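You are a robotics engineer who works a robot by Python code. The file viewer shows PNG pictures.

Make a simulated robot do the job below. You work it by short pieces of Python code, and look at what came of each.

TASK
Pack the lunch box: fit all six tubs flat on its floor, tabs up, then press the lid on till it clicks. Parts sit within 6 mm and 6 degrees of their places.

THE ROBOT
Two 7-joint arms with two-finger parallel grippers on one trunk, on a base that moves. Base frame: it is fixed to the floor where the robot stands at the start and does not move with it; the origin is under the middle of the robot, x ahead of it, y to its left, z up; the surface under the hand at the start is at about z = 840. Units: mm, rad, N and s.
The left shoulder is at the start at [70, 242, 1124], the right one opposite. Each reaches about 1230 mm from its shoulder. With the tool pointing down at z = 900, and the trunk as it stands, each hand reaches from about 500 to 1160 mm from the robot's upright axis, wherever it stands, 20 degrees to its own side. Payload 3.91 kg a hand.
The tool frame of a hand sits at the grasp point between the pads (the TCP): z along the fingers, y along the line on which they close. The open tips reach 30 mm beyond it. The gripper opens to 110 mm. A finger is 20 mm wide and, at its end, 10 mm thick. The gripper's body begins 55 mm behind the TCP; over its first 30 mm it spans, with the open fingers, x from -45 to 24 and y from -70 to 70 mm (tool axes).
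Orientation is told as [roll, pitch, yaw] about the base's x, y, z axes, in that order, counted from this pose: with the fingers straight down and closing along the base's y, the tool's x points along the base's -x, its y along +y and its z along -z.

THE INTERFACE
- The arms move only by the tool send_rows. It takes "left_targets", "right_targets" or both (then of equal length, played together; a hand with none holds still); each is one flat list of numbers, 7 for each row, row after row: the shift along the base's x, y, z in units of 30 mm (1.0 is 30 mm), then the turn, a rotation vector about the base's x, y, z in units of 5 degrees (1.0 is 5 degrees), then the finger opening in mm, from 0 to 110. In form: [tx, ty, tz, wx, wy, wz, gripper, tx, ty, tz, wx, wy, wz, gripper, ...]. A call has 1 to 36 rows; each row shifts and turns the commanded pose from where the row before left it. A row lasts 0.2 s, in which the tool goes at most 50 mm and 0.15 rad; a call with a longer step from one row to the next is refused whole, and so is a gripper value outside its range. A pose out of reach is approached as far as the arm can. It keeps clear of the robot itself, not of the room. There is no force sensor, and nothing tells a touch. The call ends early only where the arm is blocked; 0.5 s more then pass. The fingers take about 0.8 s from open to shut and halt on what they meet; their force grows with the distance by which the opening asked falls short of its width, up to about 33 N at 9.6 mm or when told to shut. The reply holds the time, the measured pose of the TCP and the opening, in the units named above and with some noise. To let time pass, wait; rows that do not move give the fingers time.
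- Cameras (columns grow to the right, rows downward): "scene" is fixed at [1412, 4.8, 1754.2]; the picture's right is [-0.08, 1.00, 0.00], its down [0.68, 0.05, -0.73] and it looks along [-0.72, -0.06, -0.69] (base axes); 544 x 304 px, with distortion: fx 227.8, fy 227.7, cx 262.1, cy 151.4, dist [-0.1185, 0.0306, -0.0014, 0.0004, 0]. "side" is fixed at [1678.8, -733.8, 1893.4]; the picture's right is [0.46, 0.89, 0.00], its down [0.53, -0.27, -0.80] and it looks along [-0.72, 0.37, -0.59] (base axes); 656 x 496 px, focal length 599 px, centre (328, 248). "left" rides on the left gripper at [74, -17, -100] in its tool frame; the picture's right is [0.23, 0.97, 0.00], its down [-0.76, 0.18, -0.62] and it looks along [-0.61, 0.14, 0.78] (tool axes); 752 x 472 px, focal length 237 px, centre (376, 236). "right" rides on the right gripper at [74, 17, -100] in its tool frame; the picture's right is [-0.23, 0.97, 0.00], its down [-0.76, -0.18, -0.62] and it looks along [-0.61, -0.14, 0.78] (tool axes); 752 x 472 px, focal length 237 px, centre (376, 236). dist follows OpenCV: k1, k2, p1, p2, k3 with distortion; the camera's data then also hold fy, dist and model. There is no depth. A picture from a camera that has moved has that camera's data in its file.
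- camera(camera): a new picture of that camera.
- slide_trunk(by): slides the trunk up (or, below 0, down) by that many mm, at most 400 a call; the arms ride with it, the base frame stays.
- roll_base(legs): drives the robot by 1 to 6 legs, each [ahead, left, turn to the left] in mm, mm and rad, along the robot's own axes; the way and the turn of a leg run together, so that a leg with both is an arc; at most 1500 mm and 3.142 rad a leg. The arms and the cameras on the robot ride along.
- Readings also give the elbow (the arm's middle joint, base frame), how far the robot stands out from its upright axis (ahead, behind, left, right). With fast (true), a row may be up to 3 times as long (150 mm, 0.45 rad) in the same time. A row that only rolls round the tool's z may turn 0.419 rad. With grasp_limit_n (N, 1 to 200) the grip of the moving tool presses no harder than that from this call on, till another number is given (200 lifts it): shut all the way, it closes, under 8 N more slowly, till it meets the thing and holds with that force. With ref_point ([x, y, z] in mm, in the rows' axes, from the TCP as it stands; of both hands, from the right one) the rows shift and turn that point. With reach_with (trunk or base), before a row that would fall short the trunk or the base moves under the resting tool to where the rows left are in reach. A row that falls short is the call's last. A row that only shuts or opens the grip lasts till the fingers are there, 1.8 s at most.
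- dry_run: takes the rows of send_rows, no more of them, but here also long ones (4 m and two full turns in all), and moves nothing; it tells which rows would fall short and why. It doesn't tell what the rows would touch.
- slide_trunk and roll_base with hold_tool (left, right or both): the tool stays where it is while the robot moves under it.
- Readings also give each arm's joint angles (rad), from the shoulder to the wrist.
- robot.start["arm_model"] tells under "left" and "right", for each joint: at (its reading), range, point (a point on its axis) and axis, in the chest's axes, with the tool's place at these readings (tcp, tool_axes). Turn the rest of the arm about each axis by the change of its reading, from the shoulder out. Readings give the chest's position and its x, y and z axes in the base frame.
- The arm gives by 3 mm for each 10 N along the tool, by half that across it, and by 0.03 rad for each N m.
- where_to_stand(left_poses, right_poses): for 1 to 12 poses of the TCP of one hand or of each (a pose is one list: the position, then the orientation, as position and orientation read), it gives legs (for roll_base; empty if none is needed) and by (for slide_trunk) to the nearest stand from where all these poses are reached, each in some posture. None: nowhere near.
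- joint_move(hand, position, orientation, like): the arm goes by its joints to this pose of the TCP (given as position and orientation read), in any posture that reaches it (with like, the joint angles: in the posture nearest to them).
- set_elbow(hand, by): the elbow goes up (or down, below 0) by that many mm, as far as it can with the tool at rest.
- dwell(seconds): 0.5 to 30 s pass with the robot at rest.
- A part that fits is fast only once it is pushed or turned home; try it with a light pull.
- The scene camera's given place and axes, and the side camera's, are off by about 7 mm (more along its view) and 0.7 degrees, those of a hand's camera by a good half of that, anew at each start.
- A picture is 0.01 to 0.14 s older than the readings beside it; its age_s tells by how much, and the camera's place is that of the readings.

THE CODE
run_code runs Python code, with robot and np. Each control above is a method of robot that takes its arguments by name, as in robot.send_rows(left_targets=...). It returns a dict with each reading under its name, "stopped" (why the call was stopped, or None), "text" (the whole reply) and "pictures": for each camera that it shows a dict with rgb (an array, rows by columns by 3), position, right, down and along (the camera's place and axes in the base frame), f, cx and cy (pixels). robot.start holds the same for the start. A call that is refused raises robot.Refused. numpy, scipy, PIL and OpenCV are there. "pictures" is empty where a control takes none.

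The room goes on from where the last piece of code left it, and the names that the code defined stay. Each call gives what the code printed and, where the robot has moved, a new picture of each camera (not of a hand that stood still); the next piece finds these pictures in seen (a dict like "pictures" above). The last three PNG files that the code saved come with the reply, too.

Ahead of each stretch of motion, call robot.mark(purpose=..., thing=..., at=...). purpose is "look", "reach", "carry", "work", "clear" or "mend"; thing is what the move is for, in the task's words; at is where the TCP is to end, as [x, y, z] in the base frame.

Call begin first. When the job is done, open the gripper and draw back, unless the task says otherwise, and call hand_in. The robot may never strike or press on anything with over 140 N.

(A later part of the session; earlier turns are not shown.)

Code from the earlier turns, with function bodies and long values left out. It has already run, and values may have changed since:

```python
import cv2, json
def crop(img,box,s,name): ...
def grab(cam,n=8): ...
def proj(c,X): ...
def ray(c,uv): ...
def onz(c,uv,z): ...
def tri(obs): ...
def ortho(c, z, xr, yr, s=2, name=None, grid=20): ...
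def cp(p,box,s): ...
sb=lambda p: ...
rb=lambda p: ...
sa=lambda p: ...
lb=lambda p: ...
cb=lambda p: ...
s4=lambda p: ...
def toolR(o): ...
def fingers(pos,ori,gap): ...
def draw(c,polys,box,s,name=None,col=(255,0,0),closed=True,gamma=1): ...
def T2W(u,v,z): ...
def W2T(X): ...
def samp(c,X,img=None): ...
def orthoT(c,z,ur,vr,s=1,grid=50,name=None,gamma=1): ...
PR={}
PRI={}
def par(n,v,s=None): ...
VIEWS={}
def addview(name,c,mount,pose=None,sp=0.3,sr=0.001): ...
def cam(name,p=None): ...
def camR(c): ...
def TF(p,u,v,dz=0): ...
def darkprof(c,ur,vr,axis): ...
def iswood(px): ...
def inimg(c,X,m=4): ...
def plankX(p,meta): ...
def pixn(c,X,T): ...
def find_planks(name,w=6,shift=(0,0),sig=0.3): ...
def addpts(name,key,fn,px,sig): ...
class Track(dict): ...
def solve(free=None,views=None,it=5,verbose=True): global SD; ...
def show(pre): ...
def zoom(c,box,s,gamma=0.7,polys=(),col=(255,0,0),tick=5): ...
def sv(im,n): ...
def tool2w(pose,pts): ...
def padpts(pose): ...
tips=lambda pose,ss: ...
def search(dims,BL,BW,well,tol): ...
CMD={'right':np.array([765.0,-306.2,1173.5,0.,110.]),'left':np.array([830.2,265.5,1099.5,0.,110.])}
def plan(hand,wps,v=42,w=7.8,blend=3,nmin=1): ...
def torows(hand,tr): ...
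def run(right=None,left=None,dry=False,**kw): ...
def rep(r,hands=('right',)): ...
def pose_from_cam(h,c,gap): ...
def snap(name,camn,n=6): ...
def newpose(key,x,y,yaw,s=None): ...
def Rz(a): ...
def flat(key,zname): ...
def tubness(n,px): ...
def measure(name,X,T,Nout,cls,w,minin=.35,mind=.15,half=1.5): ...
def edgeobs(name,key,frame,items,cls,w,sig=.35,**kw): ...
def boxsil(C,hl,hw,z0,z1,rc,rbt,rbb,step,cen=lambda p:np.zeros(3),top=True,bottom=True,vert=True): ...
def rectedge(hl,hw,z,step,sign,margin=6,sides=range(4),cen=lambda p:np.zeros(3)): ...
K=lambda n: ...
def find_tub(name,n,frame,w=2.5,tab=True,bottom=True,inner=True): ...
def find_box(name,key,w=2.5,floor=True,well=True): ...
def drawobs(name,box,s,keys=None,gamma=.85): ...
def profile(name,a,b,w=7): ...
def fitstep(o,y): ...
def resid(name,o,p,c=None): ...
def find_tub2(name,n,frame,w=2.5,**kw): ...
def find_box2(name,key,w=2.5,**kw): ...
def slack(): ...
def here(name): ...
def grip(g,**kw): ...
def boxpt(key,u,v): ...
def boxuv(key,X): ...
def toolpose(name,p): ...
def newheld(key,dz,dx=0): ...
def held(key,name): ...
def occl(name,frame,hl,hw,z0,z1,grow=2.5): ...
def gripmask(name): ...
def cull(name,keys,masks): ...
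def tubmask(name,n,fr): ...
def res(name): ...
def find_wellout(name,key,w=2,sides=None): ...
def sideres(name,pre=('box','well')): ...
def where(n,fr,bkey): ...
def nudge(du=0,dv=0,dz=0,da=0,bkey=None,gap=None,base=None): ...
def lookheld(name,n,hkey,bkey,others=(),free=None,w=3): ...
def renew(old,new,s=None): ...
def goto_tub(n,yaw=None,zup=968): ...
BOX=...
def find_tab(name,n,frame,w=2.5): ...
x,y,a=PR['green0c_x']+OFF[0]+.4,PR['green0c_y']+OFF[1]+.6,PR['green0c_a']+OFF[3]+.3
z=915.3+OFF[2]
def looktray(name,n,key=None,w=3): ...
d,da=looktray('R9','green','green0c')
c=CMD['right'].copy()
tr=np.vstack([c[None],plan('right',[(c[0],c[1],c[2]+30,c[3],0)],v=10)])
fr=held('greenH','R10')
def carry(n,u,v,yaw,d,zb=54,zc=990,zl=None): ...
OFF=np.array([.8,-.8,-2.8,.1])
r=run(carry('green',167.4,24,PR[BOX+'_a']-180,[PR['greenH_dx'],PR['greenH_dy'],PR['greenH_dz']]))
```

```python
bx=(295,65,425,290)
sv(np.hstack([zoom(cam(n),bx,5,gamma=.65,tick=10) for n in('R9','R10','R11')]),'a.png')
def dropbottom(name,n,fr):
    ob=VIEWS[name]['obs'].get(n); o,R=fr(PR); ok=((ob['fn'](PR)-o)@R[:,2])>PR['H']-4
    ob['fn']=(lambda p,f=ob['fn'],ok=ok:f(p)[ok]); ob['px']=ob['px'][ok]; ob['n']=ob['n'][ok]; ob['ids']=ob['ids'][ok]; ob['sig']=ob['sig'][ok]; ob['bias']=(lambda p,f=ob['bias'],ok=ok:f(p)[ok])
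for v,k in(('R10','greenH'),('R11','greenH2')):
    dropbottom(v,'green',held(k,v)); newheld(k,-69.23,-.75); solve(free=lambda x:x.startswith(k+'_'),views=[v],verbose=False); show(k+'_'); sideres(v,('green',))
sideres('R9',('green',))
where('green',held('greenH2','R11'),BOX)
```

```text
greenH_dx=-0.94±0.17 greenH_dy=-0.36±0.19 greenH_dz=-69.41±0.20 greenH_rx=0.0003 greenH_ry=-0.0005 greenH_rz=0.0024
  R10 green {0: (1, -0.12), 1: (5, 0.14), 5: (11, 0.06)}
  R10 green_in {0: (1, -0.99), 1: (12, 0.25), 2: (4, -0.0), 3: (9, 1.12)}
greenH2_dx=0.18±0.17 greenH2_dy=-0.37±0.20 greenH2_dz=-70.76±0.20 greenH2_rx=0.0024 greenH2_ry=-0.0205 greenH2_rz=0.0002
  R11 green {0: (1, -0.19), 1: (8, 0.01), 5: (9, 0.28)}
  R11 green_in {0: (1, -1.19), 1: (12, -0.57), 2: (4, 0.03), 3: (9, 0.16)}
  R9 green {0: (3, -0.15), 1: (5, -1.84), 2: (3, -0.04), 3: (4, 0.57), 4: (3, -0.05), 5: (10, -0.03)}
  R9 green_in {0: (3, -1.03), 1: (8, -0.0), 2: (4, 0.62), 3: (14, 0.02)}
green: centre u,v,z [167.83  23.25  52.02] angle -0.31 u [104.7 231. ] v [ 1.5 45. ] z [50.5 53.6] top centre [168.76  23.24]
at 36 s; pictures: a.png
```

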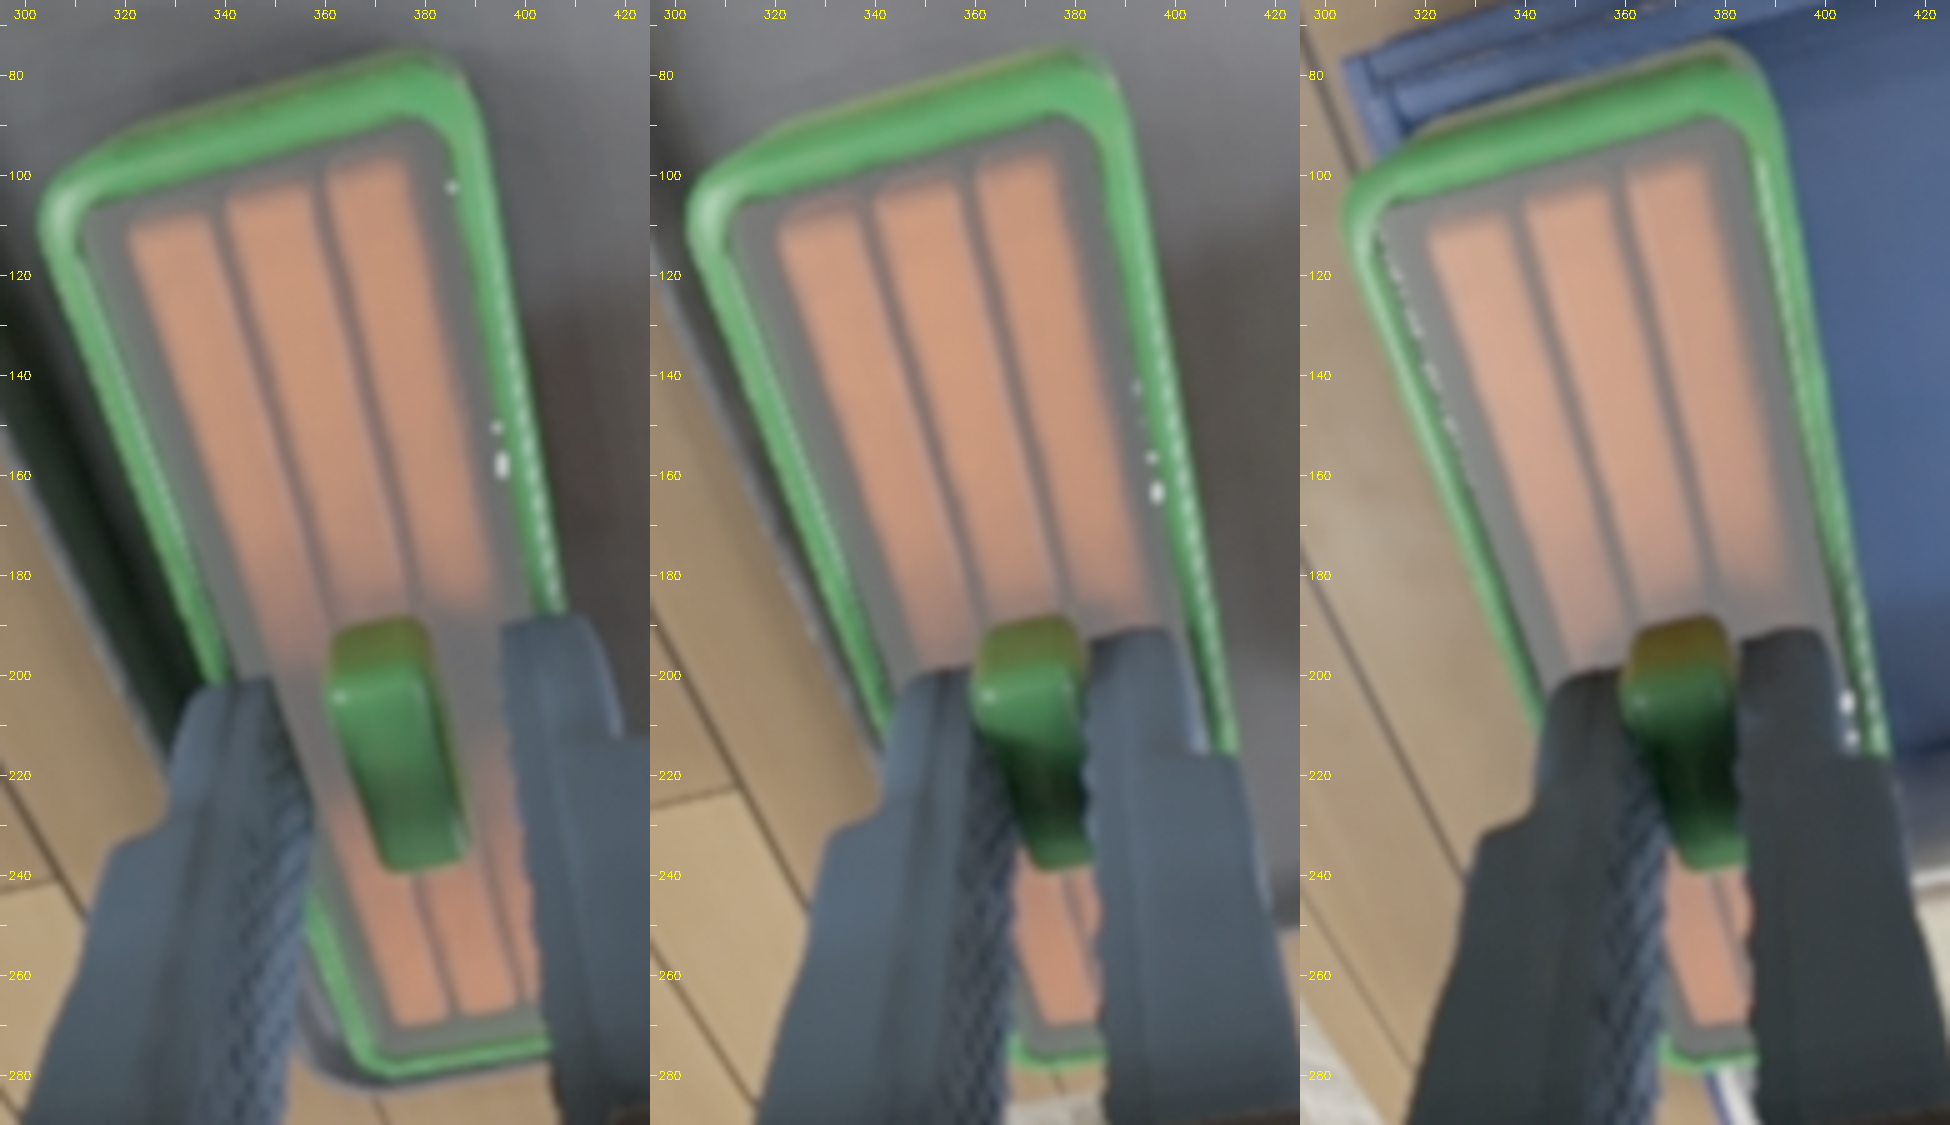

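```python
def heldshift(a,b,box):
    """image shift of the tub's contents between two views"""
    A=cv2.cvtColor(VIEWS[a]['f'],cv2.COLOR_RGB2GRAY)[box[1]:box[3],box[0]:box[2]]; B=cv2.cvtColor(VIEWS[b]['f'],cv2.COLOR_RGB2GRAY)
    hp=lambda x:cv2.GaussianBlur(x,(0,0),.8)-cv2.GaussianBlur(x,(0,0),3)
    A=hp(cv2.cvtColor(VIEWS[a]['f'],cv2.COLOR_RGB2GRAY))[box[1]:box[3],box[0]:box[2]]; B=hp(B)[box[1]-8:box[3]+8,box[0]-8:box[2]+8]
    m=cv2.matchTemplate(B,A,cv2.TM_CCOEFF_NORMED); i,j=np.unravel_index(m.argmax(),m.shape); i=min(max(i,1),15); j=min(max(j,1),15)
    sub=lambda l,c,r:(l-r)/(2*(l-2*c+r))
    return round(float(j-8+sub(*m[i,j-1:j+2])),2),round(float(i-8+sub(*m[i-1:i+2,j])),2),round(float(m.max()),2)
def lookbox(name,n,hkey,others=(),w=3,ref=None,boxes=()):
    """box and placed tubs from this view; the held tub's pose in the hand is kept"""
    if name not in VIEWS: snap(name,'right')
    find_planks(name,3); gm=gripmask(name)
    for k in [k for k in VIEWS[name]['obs'] if n and k.startswith(n)]: del VIEWS[name]['obs'][k]
    for ww in(w,2):
        find_box2(name,BOX,ww,floor=False); find_wellout(name,BOX,ww); tm=[tubmask(name,n,held(hkey,name))] if n else []
        om=[(tubmask(name,m,flat(k,'zp'))[0],1.5) for m,k in others]
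        for m,k in others: find_tub2(name,m,flat(k,'zp'),ww,bottom=False,tab=False); cull(name,[m+'*'],gm+tm)
        cull(name,['box*','well*','plank'],gm+tm+om)
        solve(free=lambda x:x.startswith((name+'_',BOX+'_')+tuple(k+'_' for m,k in others)),verbose=False,it=4)
    res(name); show(name+'_'); show(BOX+'_')
    if ref: print('shift in hand (px)',[heldshift(ref,name,b) for b in boxes])
    for m,k in others: where(m,flat(k,'zp'),BOX)
    if n: return where(n,held(hkey,name),BOX)
GB=[(325,98,380,135),(366,255,386,276)]
c,a=lookbox('R11','green','greenH',[('white','white1')],ref='R10',boxes=GB)
robot.mark(purpose='carry',thing='green tub',at=[581,216,942])
q=nudge(167.4-c[0],23.8-c[1],-2,-a); q2=q.copy(); q2[2]=CMD['right'][2]+(34-c[2])
r=run(plan('right',[(*q,2.5),(*q2,5)],blend=2))
renew(BOX,'box4',.5); BOX='box4'
c,a=lookbox('R12','green','greenH',[('white','white1')],ref='R10',boxes=GB)
```

```text
plank:40/0.07 box_out:46/0.25 box_in:38/0.31 well_in:24/0.55 well_out:13/0.13 white:14/0.11 white_in:13/0.21
R11_vt0=-0.11±0.15 R11_vr0=0.0006 R11_vt1=-0.42±0.16 R11_vr1=-0.0010 R11_vt2=-0.0885 R11_vr2=0.0010
box3_x=651.08±0.05 box3_y=185.69±0.04 box3_a=108.16±0.03
shift in hand (px) [(-0.04, 0.72, 0.98), (0.08, 0.03, 0.97)]
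white: centre u,v,z [51.62 35.2  11.7 ] angle 0.4 u [-1.000e-01  1.033e+02] v [-0.6 71. ] z [11.7 11.7] top centre [51.62 35.2 ]
green: centre u,v,z [169.02  23.27  53.36] angle -0.21 u [105.9 232.2] v [ 1.6 44.9] z [53.  53.7] top centre [169.21  23.34]
t=37.7 right: cmd [582.2 214.2 941.1 -71.5   0. ] meas [579.6, 215.5, 940.9] [ -0.17  -0.23 -71.62] gap 11.5 elbow [609.8, -288.5, 1141.7] q [1.595, 0.154, -1.569, 1.873, -1.55, 1.569, -0.175]
R12 pose [581.66 215.82 942.39] [ -0.29  -0.24 -71.62] 11.5 sd [0. 0. 0.]
plank:31/0.14 box_out:38/0.43 box_in:37/0.55 well_in:24/0.63 well_out:13/0.16 white:12/0.07 white_in:11/0.18
R12_vt0=-0.0478 R12_vr0=-0.0000 R12_vt1=0.46±0.16 R12_vr1=-0.0001 R12_vt2=-0.30±0.12 R12_vr2=0.0015
box4_x=651.16±0.09 box4_y=185.71±0.11 box4_a=108.19±0.05
shift in hand (px) [(-0.02, 0.7, 0.98), (0.07, 0.0, 0.96)]
white: centre u,v,z [51.62 35.11 11.7 ] angle 0.34 u [ -0.  103.3] v [-0.6 70.9] z [11.7 11.7] top centre [51.62 35.11]
green: centre u,v,z [166.56  24.44  33.51] angle 0.25 u [103.4 229.7] v [ 2.8 46.1] z [33.1 33.9] top centre [166.74  24.58]
at 38 s; pictures: scene, right, side
```

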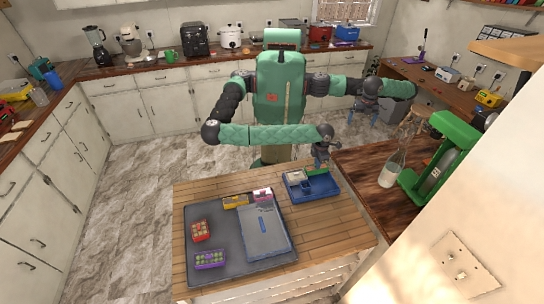

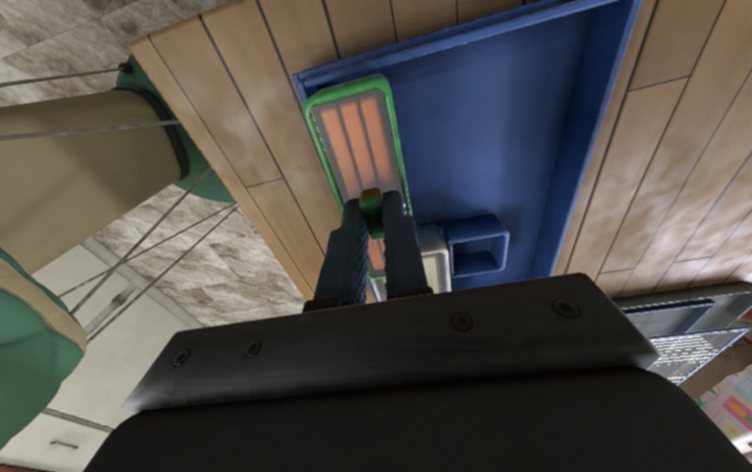

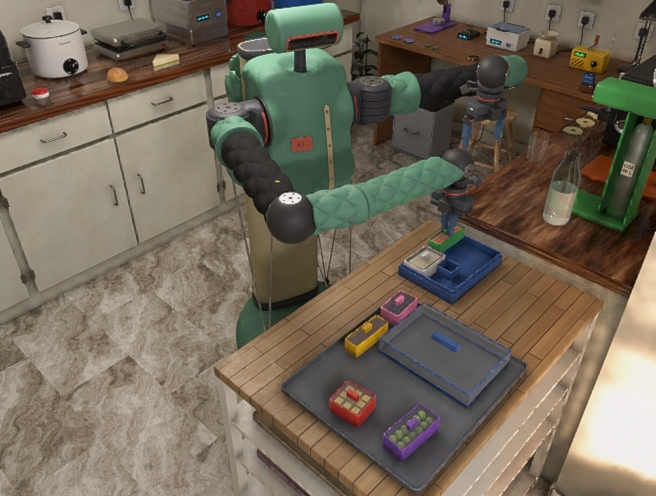

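```python
robot.mark(purpose='carry',thing='green tub',at=[578,215,921])
q=nudge(167.3-c[0],21.0-c[1],14-c[2],-a*.6); q2=q.copy(); q2[2]-=3.2
r=run(plan('right',[(*q,8),(*q2,4)],blend=2))
renew(BOX,'box5',.5); BOX='box5'
c,a=lookbox('R13','green','greenH',[('white','white1')],ref='R10',boxes=GB)
sv(zoom(cam('R13'),(260,30,560,290),5,gamma=.6,tick=10),'a.png')
```

```text
t=39.2 right: cmd [578.7 213.9 918.4 -71.7   0. ] meas [576.4, 213.9, 919.2] [  0.11  -0.11 -71.85] gap 11.5 elbow [606.6, -289.4, 1125.7] q [1.574, 0.154, -1.59, 1.881, -1.581, 1.55, -0.161]
R13 pose [577.21 215.69 921.73] [ -0.15  -0.22 -71.9 ] 11.5 sd [0. 0. 0.]
plank:22/0.16 box_out:36/0.83 box_in:28/0.69 well_in:14/0.53 well_out:4/1.00 white:5/0.14 white_in:8/0.58
R13_vt0=0.59±0.20 R13_vr0=0.0014 R13_vt1=0.68±0.18 R13_vr1=0.0008 R13_vt2=0.70±0.13 R13_vr2=0.0011
box5_x=651.28±0.12 box5_y=185.90±0.11 box5_a=108.29±0.07
shift in hand (px) [(0.03, 0.62, 0.98), (0.09, 0.01, 0.96)]
white: centre u,v,z [51.55 34.82 11.7 ] angle 0.17 u [ -0.  103.1] v [-0.8 70.4] z [11.7 11.7] top centre [51.55 34.82]
green: centre u,v,z [167.11  20.88  12.09] angle -0.08 u [104.  230.2] v [-0.6 42.4] z [11.9 12.3] top centre [167.23  20.91]
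at 39 s; pictures: scene, right, side, a.png
```

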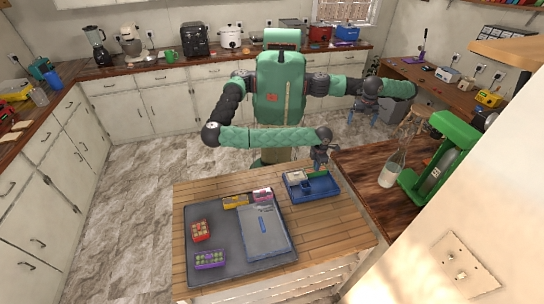

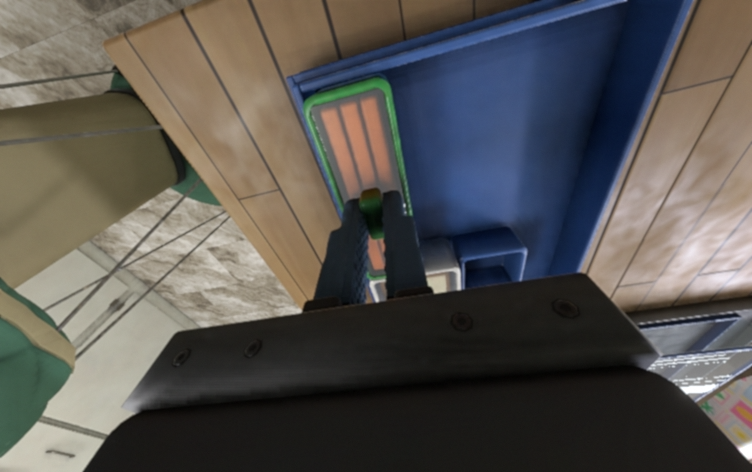

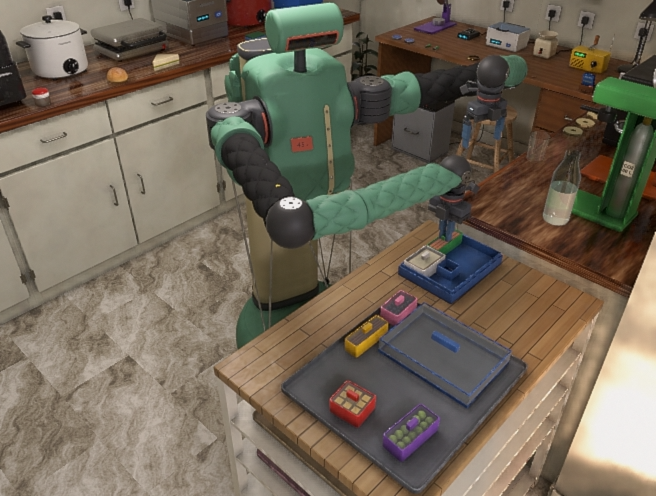

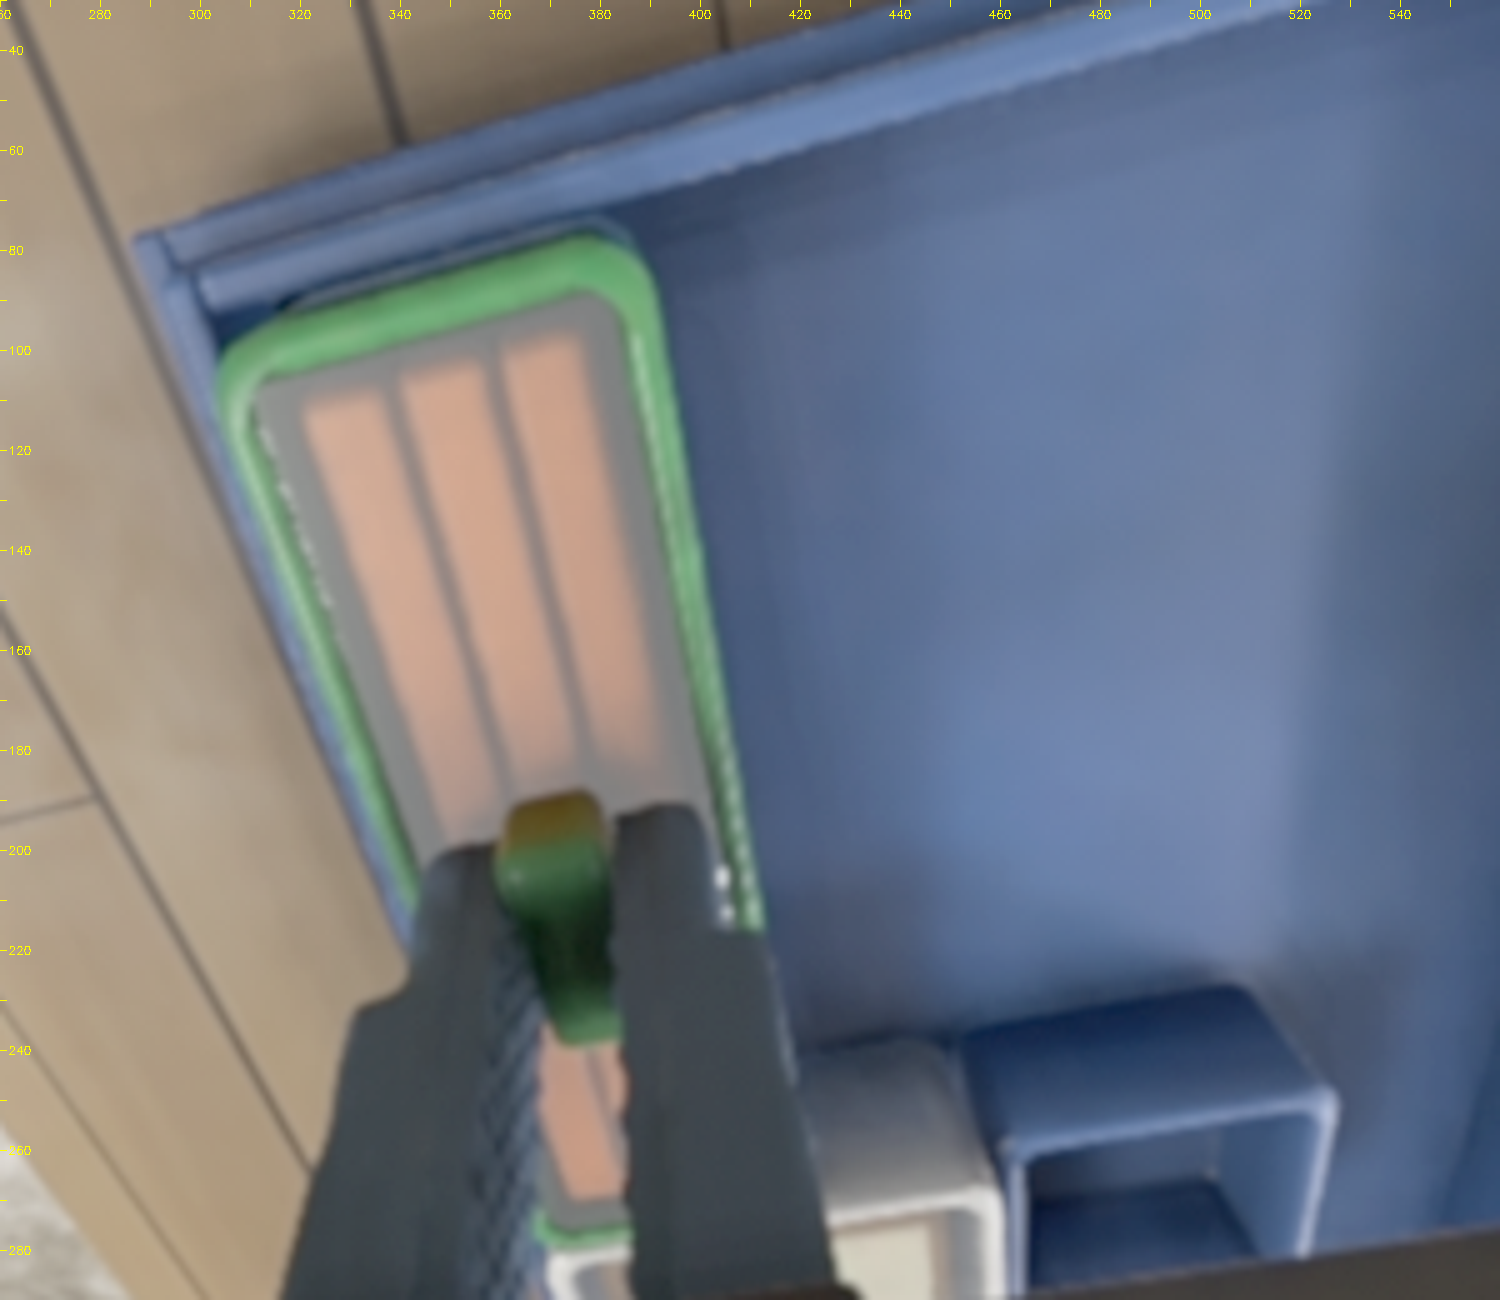

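```python
def placed(n,hkey,name):
    o,R=held(hkey,name)(PR); newpose(n+'1',o[0],o[1],np.degrees(np.arctan2(R[1,0],R[0,0])),.7)
def goto_tub(n,zup=968,z0=915.2):
    c=CMD['right'].copy(); x,y,a=PR[n+'0_x']+OFF[0],PR[n+'0_y']+OFF[1],PR[n+'0_a']+OFF[3]; z=z0+OFF[2]
    robot.mark(purpose='reach',thing=n+' tub',at=[round(x),round(y),round(z0)])
    return plan('right',[(c[0],c[1],c[2]+32,c[3],24,20),(c[0]+.08*(x-c[0]),c[1]+.08*(y-c[1]),zup,c[3]+.03*(a-c[3]),26),(x+.06*(c[0]-x),y+.06*(c[1]-y),zup,a,26),(x,y,z+34,a,26),(x,y,z,a,26,12)])
def release(n):
    c=CMD['right']; robot.mark(purpose='clear',thing=n+' tub',at=[round(c[0]),round(c[1]),round(c[2]+35)])
    r=grip(23)
    if r['right_finger_gap']<18: r=grip(23)
placed('green','greenH','R13'); release('green')
r=run(goto_tub('pink'))
d,da=looktray('R14','pink'); sideres('R14',('pink',))
sv(drawobs('R14',(270,60,490,290),6,gamma=.7),'a.png')
```

```text
t=39.7 right: cmd [578.7 213.9 918.4 -71.7  23. ] meas [576.5, 214.0, 919.0] [  0.    -0.23 -71.85] gap 23.2 elbow [606.6, -289.4, 1125.7] q [1.574, 0.154, -1.59, 1.881, -1.581, 1.55, -0.162]
t=43.0 right: cmd [747.2 -51.8 912.4 -67.9  26. ] meas [743.6, -52.9, 913.2] [-6.000e-02 -2.300e-01 -6.835e+01] gap 26.3 elbow [536.7, -514.0, 1118.7] q [1.557, 0.592, -1.581, 1.831, -1.595, 1.555, -0.71]
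R14 pose [746.95 -52.6  915.52] [-5.00e-02 -4.70e-01 -6.84e+01] 26.3 sd [0. 0. 0.]
plank:43/0.12 pink:13/0.55 pink_in:17/0.59
R14_vt0=-0.66±0.18 R14_vr0=0.0030 R14_vt1=-0.72±0.21 R14_vr1=0.0005 R14_vt2=-0.37±0.21 R14_vr2=0.0008
pink0_x=746.61±0.06 pink0_y=-51.07±0.09 pink0_a=-68.11±0.16
pink_L=90.28±0.23 pink_W=54.42±0.16
tub in tool frame [-0.73, 0.53, -69.25] dyaw 0.31 tips above tub 1.2
  R14 pink {0: (2, -0.34), 2: (3, -0.18), 3: (6, 0.38), 4: (2, -0.53)}
  R14 pink_in {0: (1, -1.38), 1: (5, 0.42), 2: (7, 0.13), 3: (4, -0.8)}
at 43 s; pictures: scene, right, side, a.png
```

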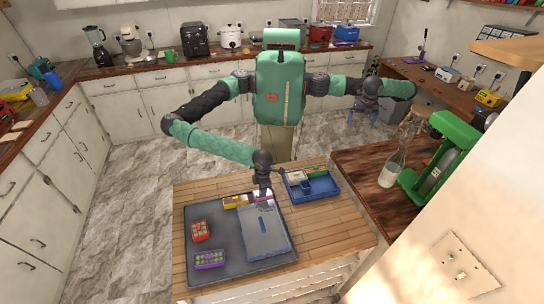

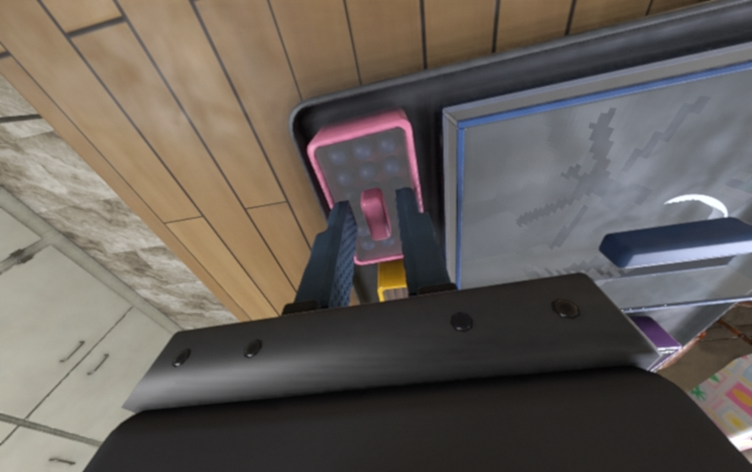

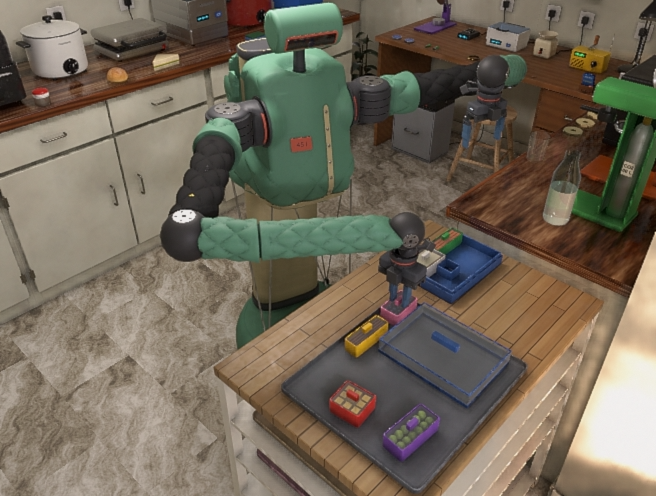

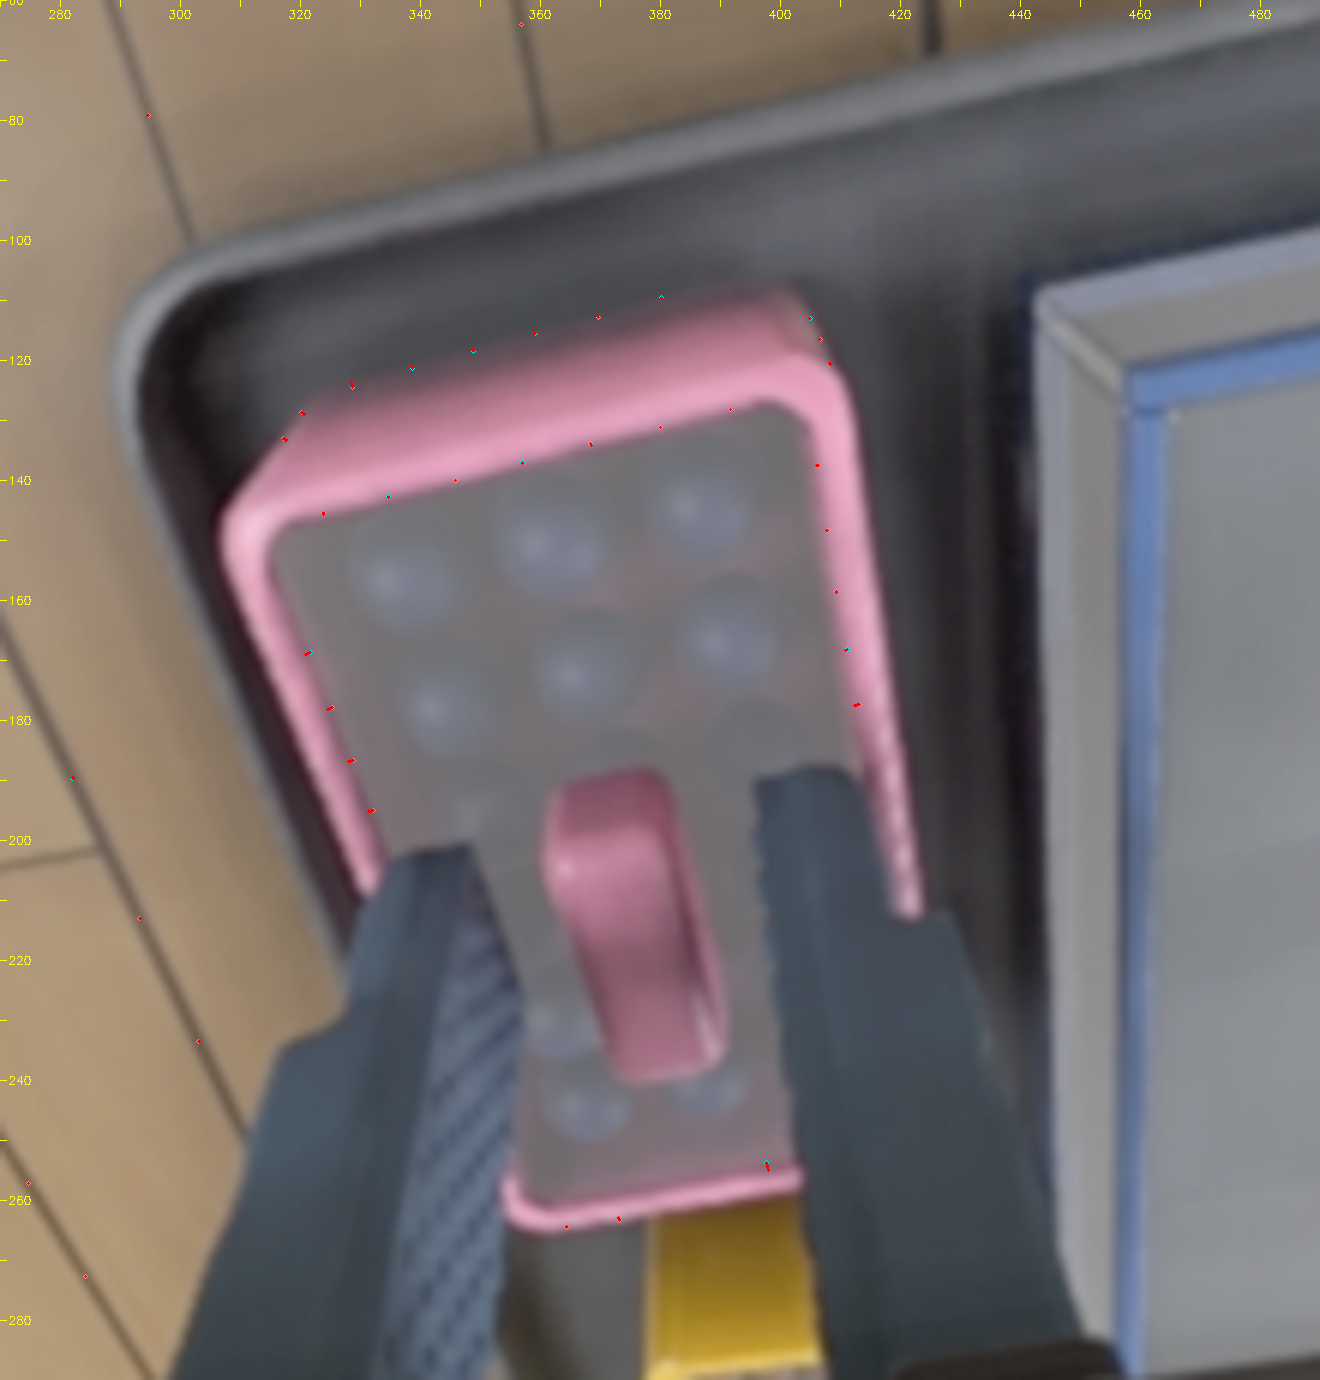

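```python
_tb=tubness
def tubness(n,px):
    if n=='pink': return (px[...,0]-px[...,1])/70
    return _tb(n,px)
d,da=None,None
def refit_tray(name,n):
    fr=flat(n+'0','zt')
    for ww in(2.5,2):
        find_tub2(name,n,fr,ww,tab=False); cull(name,['*'],gripmask(name)); solve(free=lambda x:x.startswith((name+'_',n+'0_',n+'_')),verbose=False,it=4)
    o,R=toolpose(name,PR); d=R.T@(fr(PR)[0]-o); show(n+'_'); sideres(name,(n,)); print(np.round(d,2)); return d
d=refit_tray('R14','pink')
def pick(n,d,name):
    c=CMD['right'].copy(); robot.mark(purpose='reach',thing=n+' tub',at=[round(c[0]),round(c[1]),round(c[2]+3)])
    r=grip(0); c=CMD['right'].copy()
    robot.mark(purpose='carry',thing=n+' tub',at=[round(c[0]),round(c[1]),round(c[2]+53)])
    r=run(np.vstack([c[None],plan('right',[(c[0],c[1],c[2]+14,c[3],0,9),(c[0],c[1],c[2]+50,c[3],0,20)])]))
    if r['right_finger_gap']<8: print('LOST'); return False
    snap(name,'right'); k=n+'H'; newheld(k,d[2],d[0]); PRI[k+'_ry']=(0,.003); PRI[k+'_rx']=(0,.003); PRI[k+'_dz']=(d[2],.3); PRI[k+'_dx']=(d[0],.5); fr=held(k,name)
    for w in(3,2):
        find_tub2(name,n,fr,w,tab=False); cull(name,['*'],gripmask(name)); dropbottom(name,n,fr)
        solve(free=lambda x:x.startswith(k+'_'),views=[name],verbose=False)
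    show(k+'_'); sideres(name,(n,)); return True
ok=pick('pink',d,'R15')
PB=[(315,135,405,160),(365,250,386,268)]
print([heldshift('R14','R15',b) for b in PB])
sv(drawobs('R15',(270,60,490,290),5,gamma=.7),'a.png')
```

```text
pink_L=90.60±0.19 pink_W=54.82±0.09
  R14 pink {0: (4, 0.07), 1: (9, 0.02), 2: (3, -0.11), 4: (3, -0.07), 5: (6, 0.06)}
  R14 pink_in {0: (5, 0.3), 1: (5, 0.4), 2: (7, -0.1), 3: (5, 0.79)}
[ -0.66   0.43 -69.15]
t=43.7 right: cmd [747.2 -51.8 912.4 -67.9   0. ] meas [746.3, -50.3, 914.7] [-6.000e-02 -3.400e-01 -6.835e+01] gap 11.2 elbow [541.4, -513.2, 1116.2] q [1.557, 0.59, -1.581, 1.831, -1.595, 1.555, -0.709]
t=45.6 right: cmd [747.2 -51.8 962.4 -67.9   0. ] meas [746.1, -50.2, 964.4] [ -0.11  -0.34 -68.35] gap 11.2 elbow [538.9, -514.0, 1147.3] q [1.616, 0.59, -1.562, 1.829, -1.534, 1.593, -0.71]
R15 pose [747.04 -51.03 965.94] [ -0.16  -0.38 -68.38] 11.2 sd [0. 0. 0.]
pinkH_dx=-0.19±0.16 pinkH_dy=-0.25±0.12 pinkH_dz=-69.26±0.16 pinkH_rx=0.0005 pinkH_ry=0.0002 pinkH_rz=0.0021
  R15 pink {1: (9, 0.06), 5: (8, 0.14)}
  R15 pink_in {0: (1, 0.15), 1: (8, 0.18), 2: (7, -0.06), 3: (8, 1.09)}
[(-1.41, 0.56, 0.96), (-5.6, 1.13, 0.65)]
at 46 s; pictures: scene, right, side, a.png
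```

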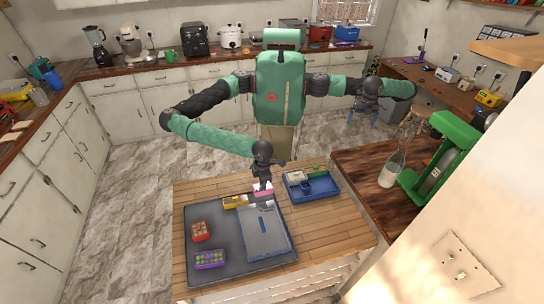

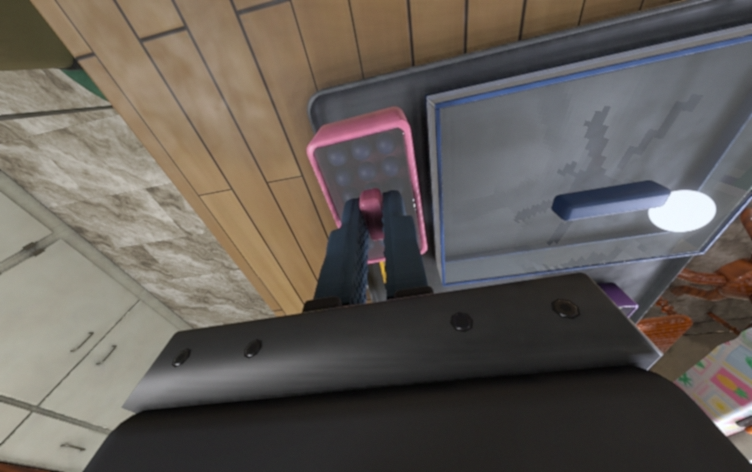

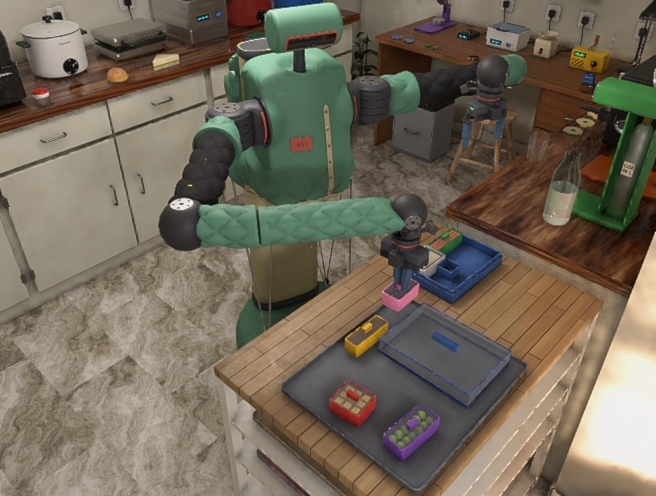

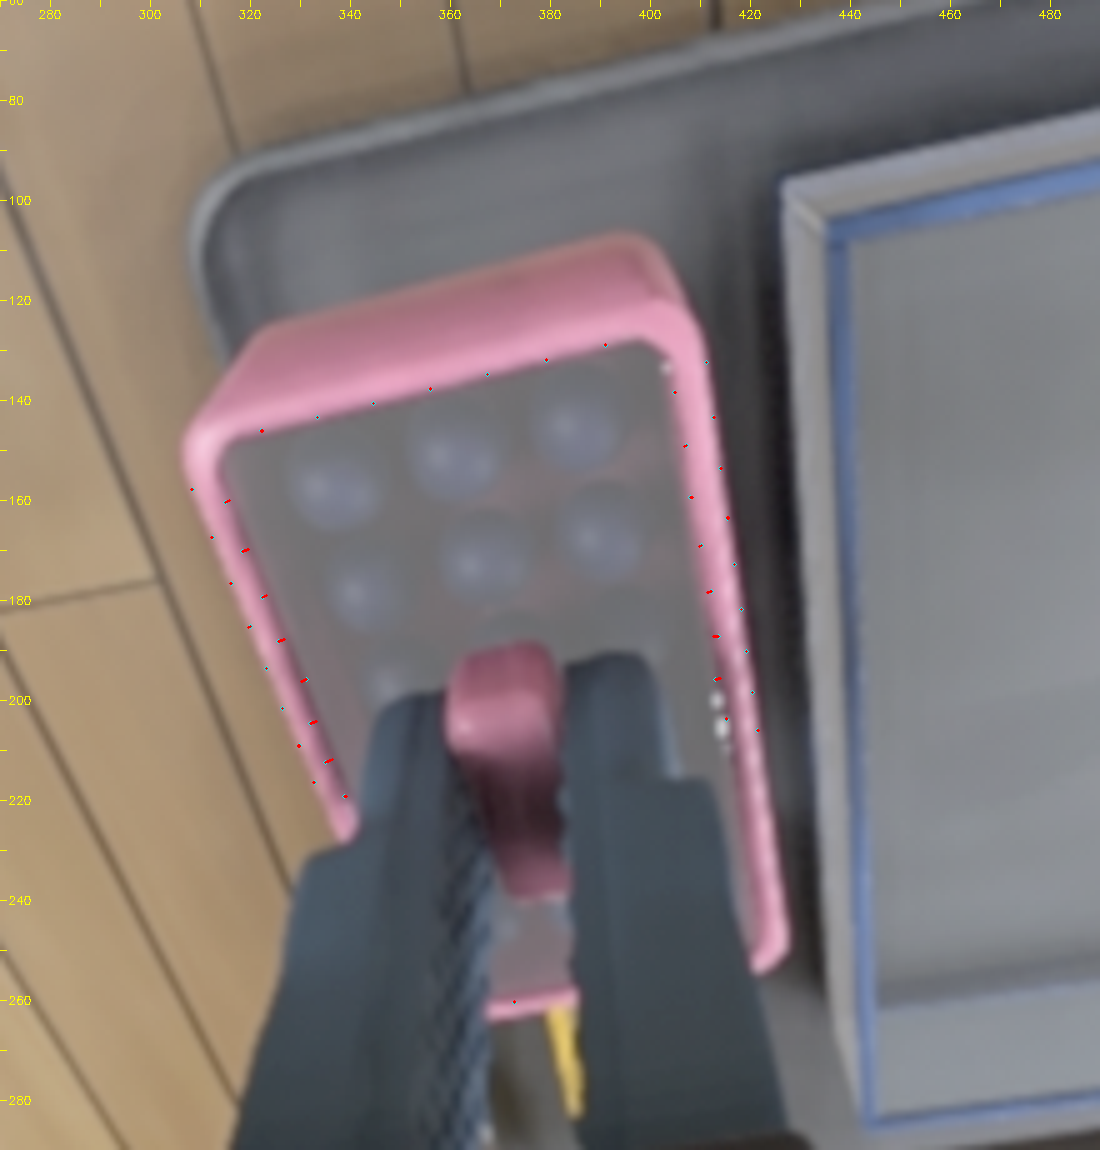

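```python
def carry2(n,u,v,yaw,zb=53.5,zc=985):
    k=n+'H'; d=[PR[k+'_dx'],PR[k+'_dy'],PR[k+'_dz']]; yaw=yaw-np.degrees(PR[k+'_rz'])
    P_=boxpt(BOX,u,v)-Rz(yaw)@np.array([d[0],d[1],0]); z=PR['tz']+zb-d[2]; c=CMD['right'].copy(); x,y,ya=P_[0]+OFF[0],P_[1]+OFF[1],yaw+OFF[3]
    robot.mark(purpose='carry',thing=n+' tub',at=[round(P_[0]),round(P_[1]),round(z)])
    e=np.array([x-c[0],y-c[1]]); e/=np.linalg.norm(e)
    return plan('right',[(c[0]+25*e[0],c[1]+25*e[1],zc,c[3]+.07*(ya-c[3]),0,28),(x-8*e[0],y-8*e[1],zc,ya,0),(x,y,zc-9,ya,0,14),(x,y,z+OFF[2],ya,0,9)],v=38)
OFF=np.array([.8,-1.0,-2.6,.1])
r=run(carry2('pink',27.6,117.3,PR[BOX+'_a']-90,zc=978))
OT=[('white','white1'),('green','green1')]
c,a=lookbox('R16','pink','pinkH',OT,ref='R15',boxes=PB); sideres('R16')
sv(drawobs('R16',(250,0,752,290),3,gamma=.65),'a.png')
```

```text
t=49.1 right: cmd [713.6 112.6 960.1  18.3   0. ] meas [711.1, 113.4, 961.3] [-0.17 -0.06 17.93] gap 11.2 elbow [592.8, -380.5, 1140.8] q [1.602, 0.323, -1.546, 1.749, -1.543, 1.597, -2.028]
R16 pose [712.39 114.57 961.22] [-0.25 -0.04 17.88] 11.2 sd [0. 0. 0.]
plank:51/0.16 box_out:38/0.88 box_in:30/0.54 well_in:19/0.71 well_out:13/0.31 white:28/0.16 white_in:29/0.70
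R16_vt0=-1.04±0.14 R16_vr0=0.0014 R16_vt1=0.67±0.12 R16_vr1=0.0015 R16_vt2=-1.06±0.08 R16_vr2=0.0010
box5_x=651.04±0.05 box5_y=185.80±0.04 box5_a=108.16±0.04
shift in hand (px) [(0.32, -0.14, 0.92), (0.11, 0.93, 0.56)]
white: centre u,v,z [51.6  35.24 11.7 ] angle 0.26 u [ -0.  103.2] v [-0.4 70.9] z [11.7 11.7] top centre [51.6  35.24]
green: centre u,v,z [166.98  21.01  11.7 ] angle 0.06 u [103.9 230.1] v [-0.4 42.5] z [11.7 11.7] top centre [166.98  21.01]
pink: centre u,v,z [ 27.84 117.23  53.12] angle -0.14 u [ 0.3 55.4] v [ 71.9 162.6] z [53.1 53.2] top centre [ 27.9  117.25]
  R16 box_out {0: (11, -0.88), 2: (7, 0.81), 3: (20, -0.49)}
  R16 box_in {0: (10, -0.38), 3: (20, -0.33)}
  R16 well_in {0: (6, 0.46), 1: (6, -0.24), 2: (1, -1.28), 3: (6, -0.6)}
  R16 well_out {0: (7, 1.16), 1: (6, -0.01)}
at 49 s; pictures: scene, right, side, a.png
```

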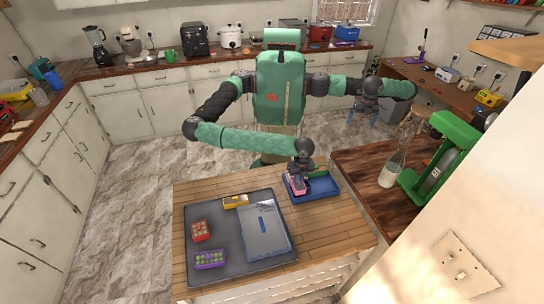

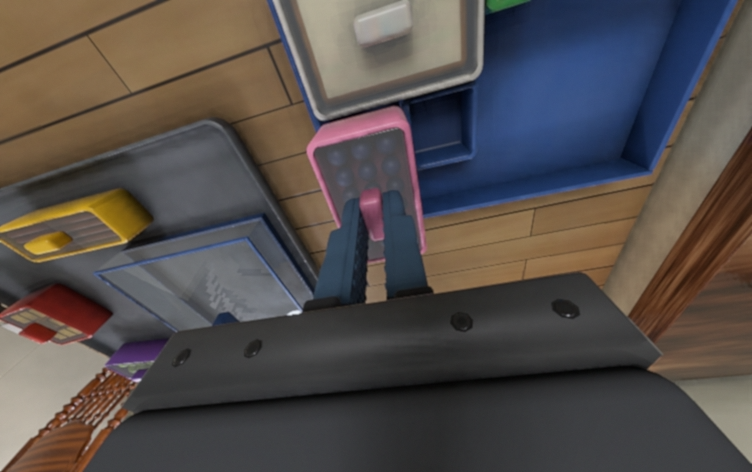

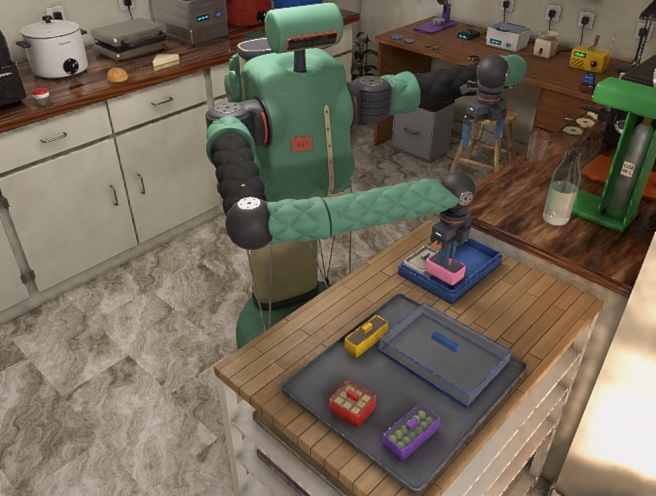

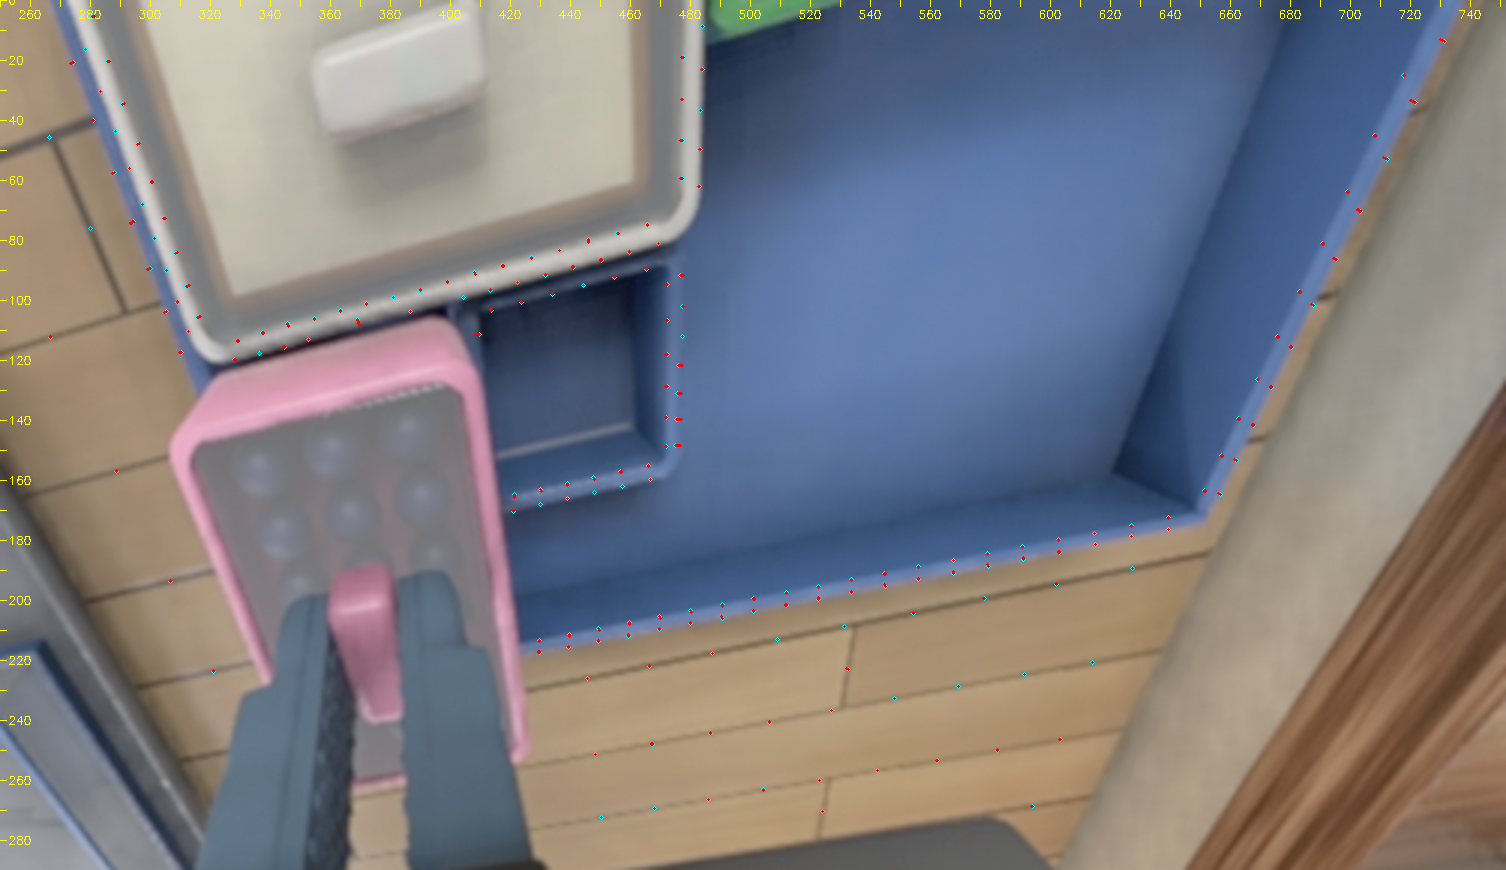

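```python
robot.mark(purpose='carry',thing='pink tub',at=[712,114,942])
q=nudge(27.7-c[0],117.3-c[1],34-c[2],-a)
r=run(plan('right',[q],v=5,blend=2))
renew(BOX,'box6',.5); BOX='box6'
c,a=lookbox('R17','pink','pinkH',OT,ref='R16',boxes=PB)
```

```text
t=50.6 right: cmd [713.7 112.5 941.   18.4   0. ] meas [710.4, 113.4, 941.9] [-0.17 -0.06 17.93] gap 11.2 elbow [596.4, -379.5, 1132.6] q [1.583, 0.323, -1.56, 1.752, -1.564, 1.581, -2.026]
R17 pose [712.7  114.38 943.91] [-0.24 -0.11 17.93] 11.2 sd [0. 0. 0.]
plank:44/0.16 box_out:35/0.64 box_in:28/0.49 well_in:20/0.62 well_out:12/0.70 white:21/0.12 white_in:27/1.13
R17_vt0=-0.66±0.10 R17_vr0=0.0028 R17_vt1=-0.98±0.11 R17_vr1=0.0012 R17_vt2=-0.52±0.09 R17_vr2=0.0013
box6_x=650.77±0.08 box6_y=185.94±0.10 box6_a=108.09±0.06
shift in hand (px) [(0.0, -0.02, 1.0), (-0.03, 0.18, 0.96)]
white: centre u,v,z [51.32 35.52 11.7 ] angle 0.31 u [ -0.3 103. ] v [-0.2 71.3] z [11.7 11.7] top centre [51.32 35.52]
green: centre u,v,z [166.7   21.17  11.7 ] angle 0.12 u [103.6 229.8] v [-0.4 42.7] z [11.7 11.7] top centre [166.7   21.17]
pink: centre u,v,z [ 27.99 116.79  34.25] angle -0.06 u [ 0.5 55.5] v [ 71.5 162.1] z [34.2 34.3] top centre [ 28.04 116.81]
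at 51 s; pictures: scene, right, side
```

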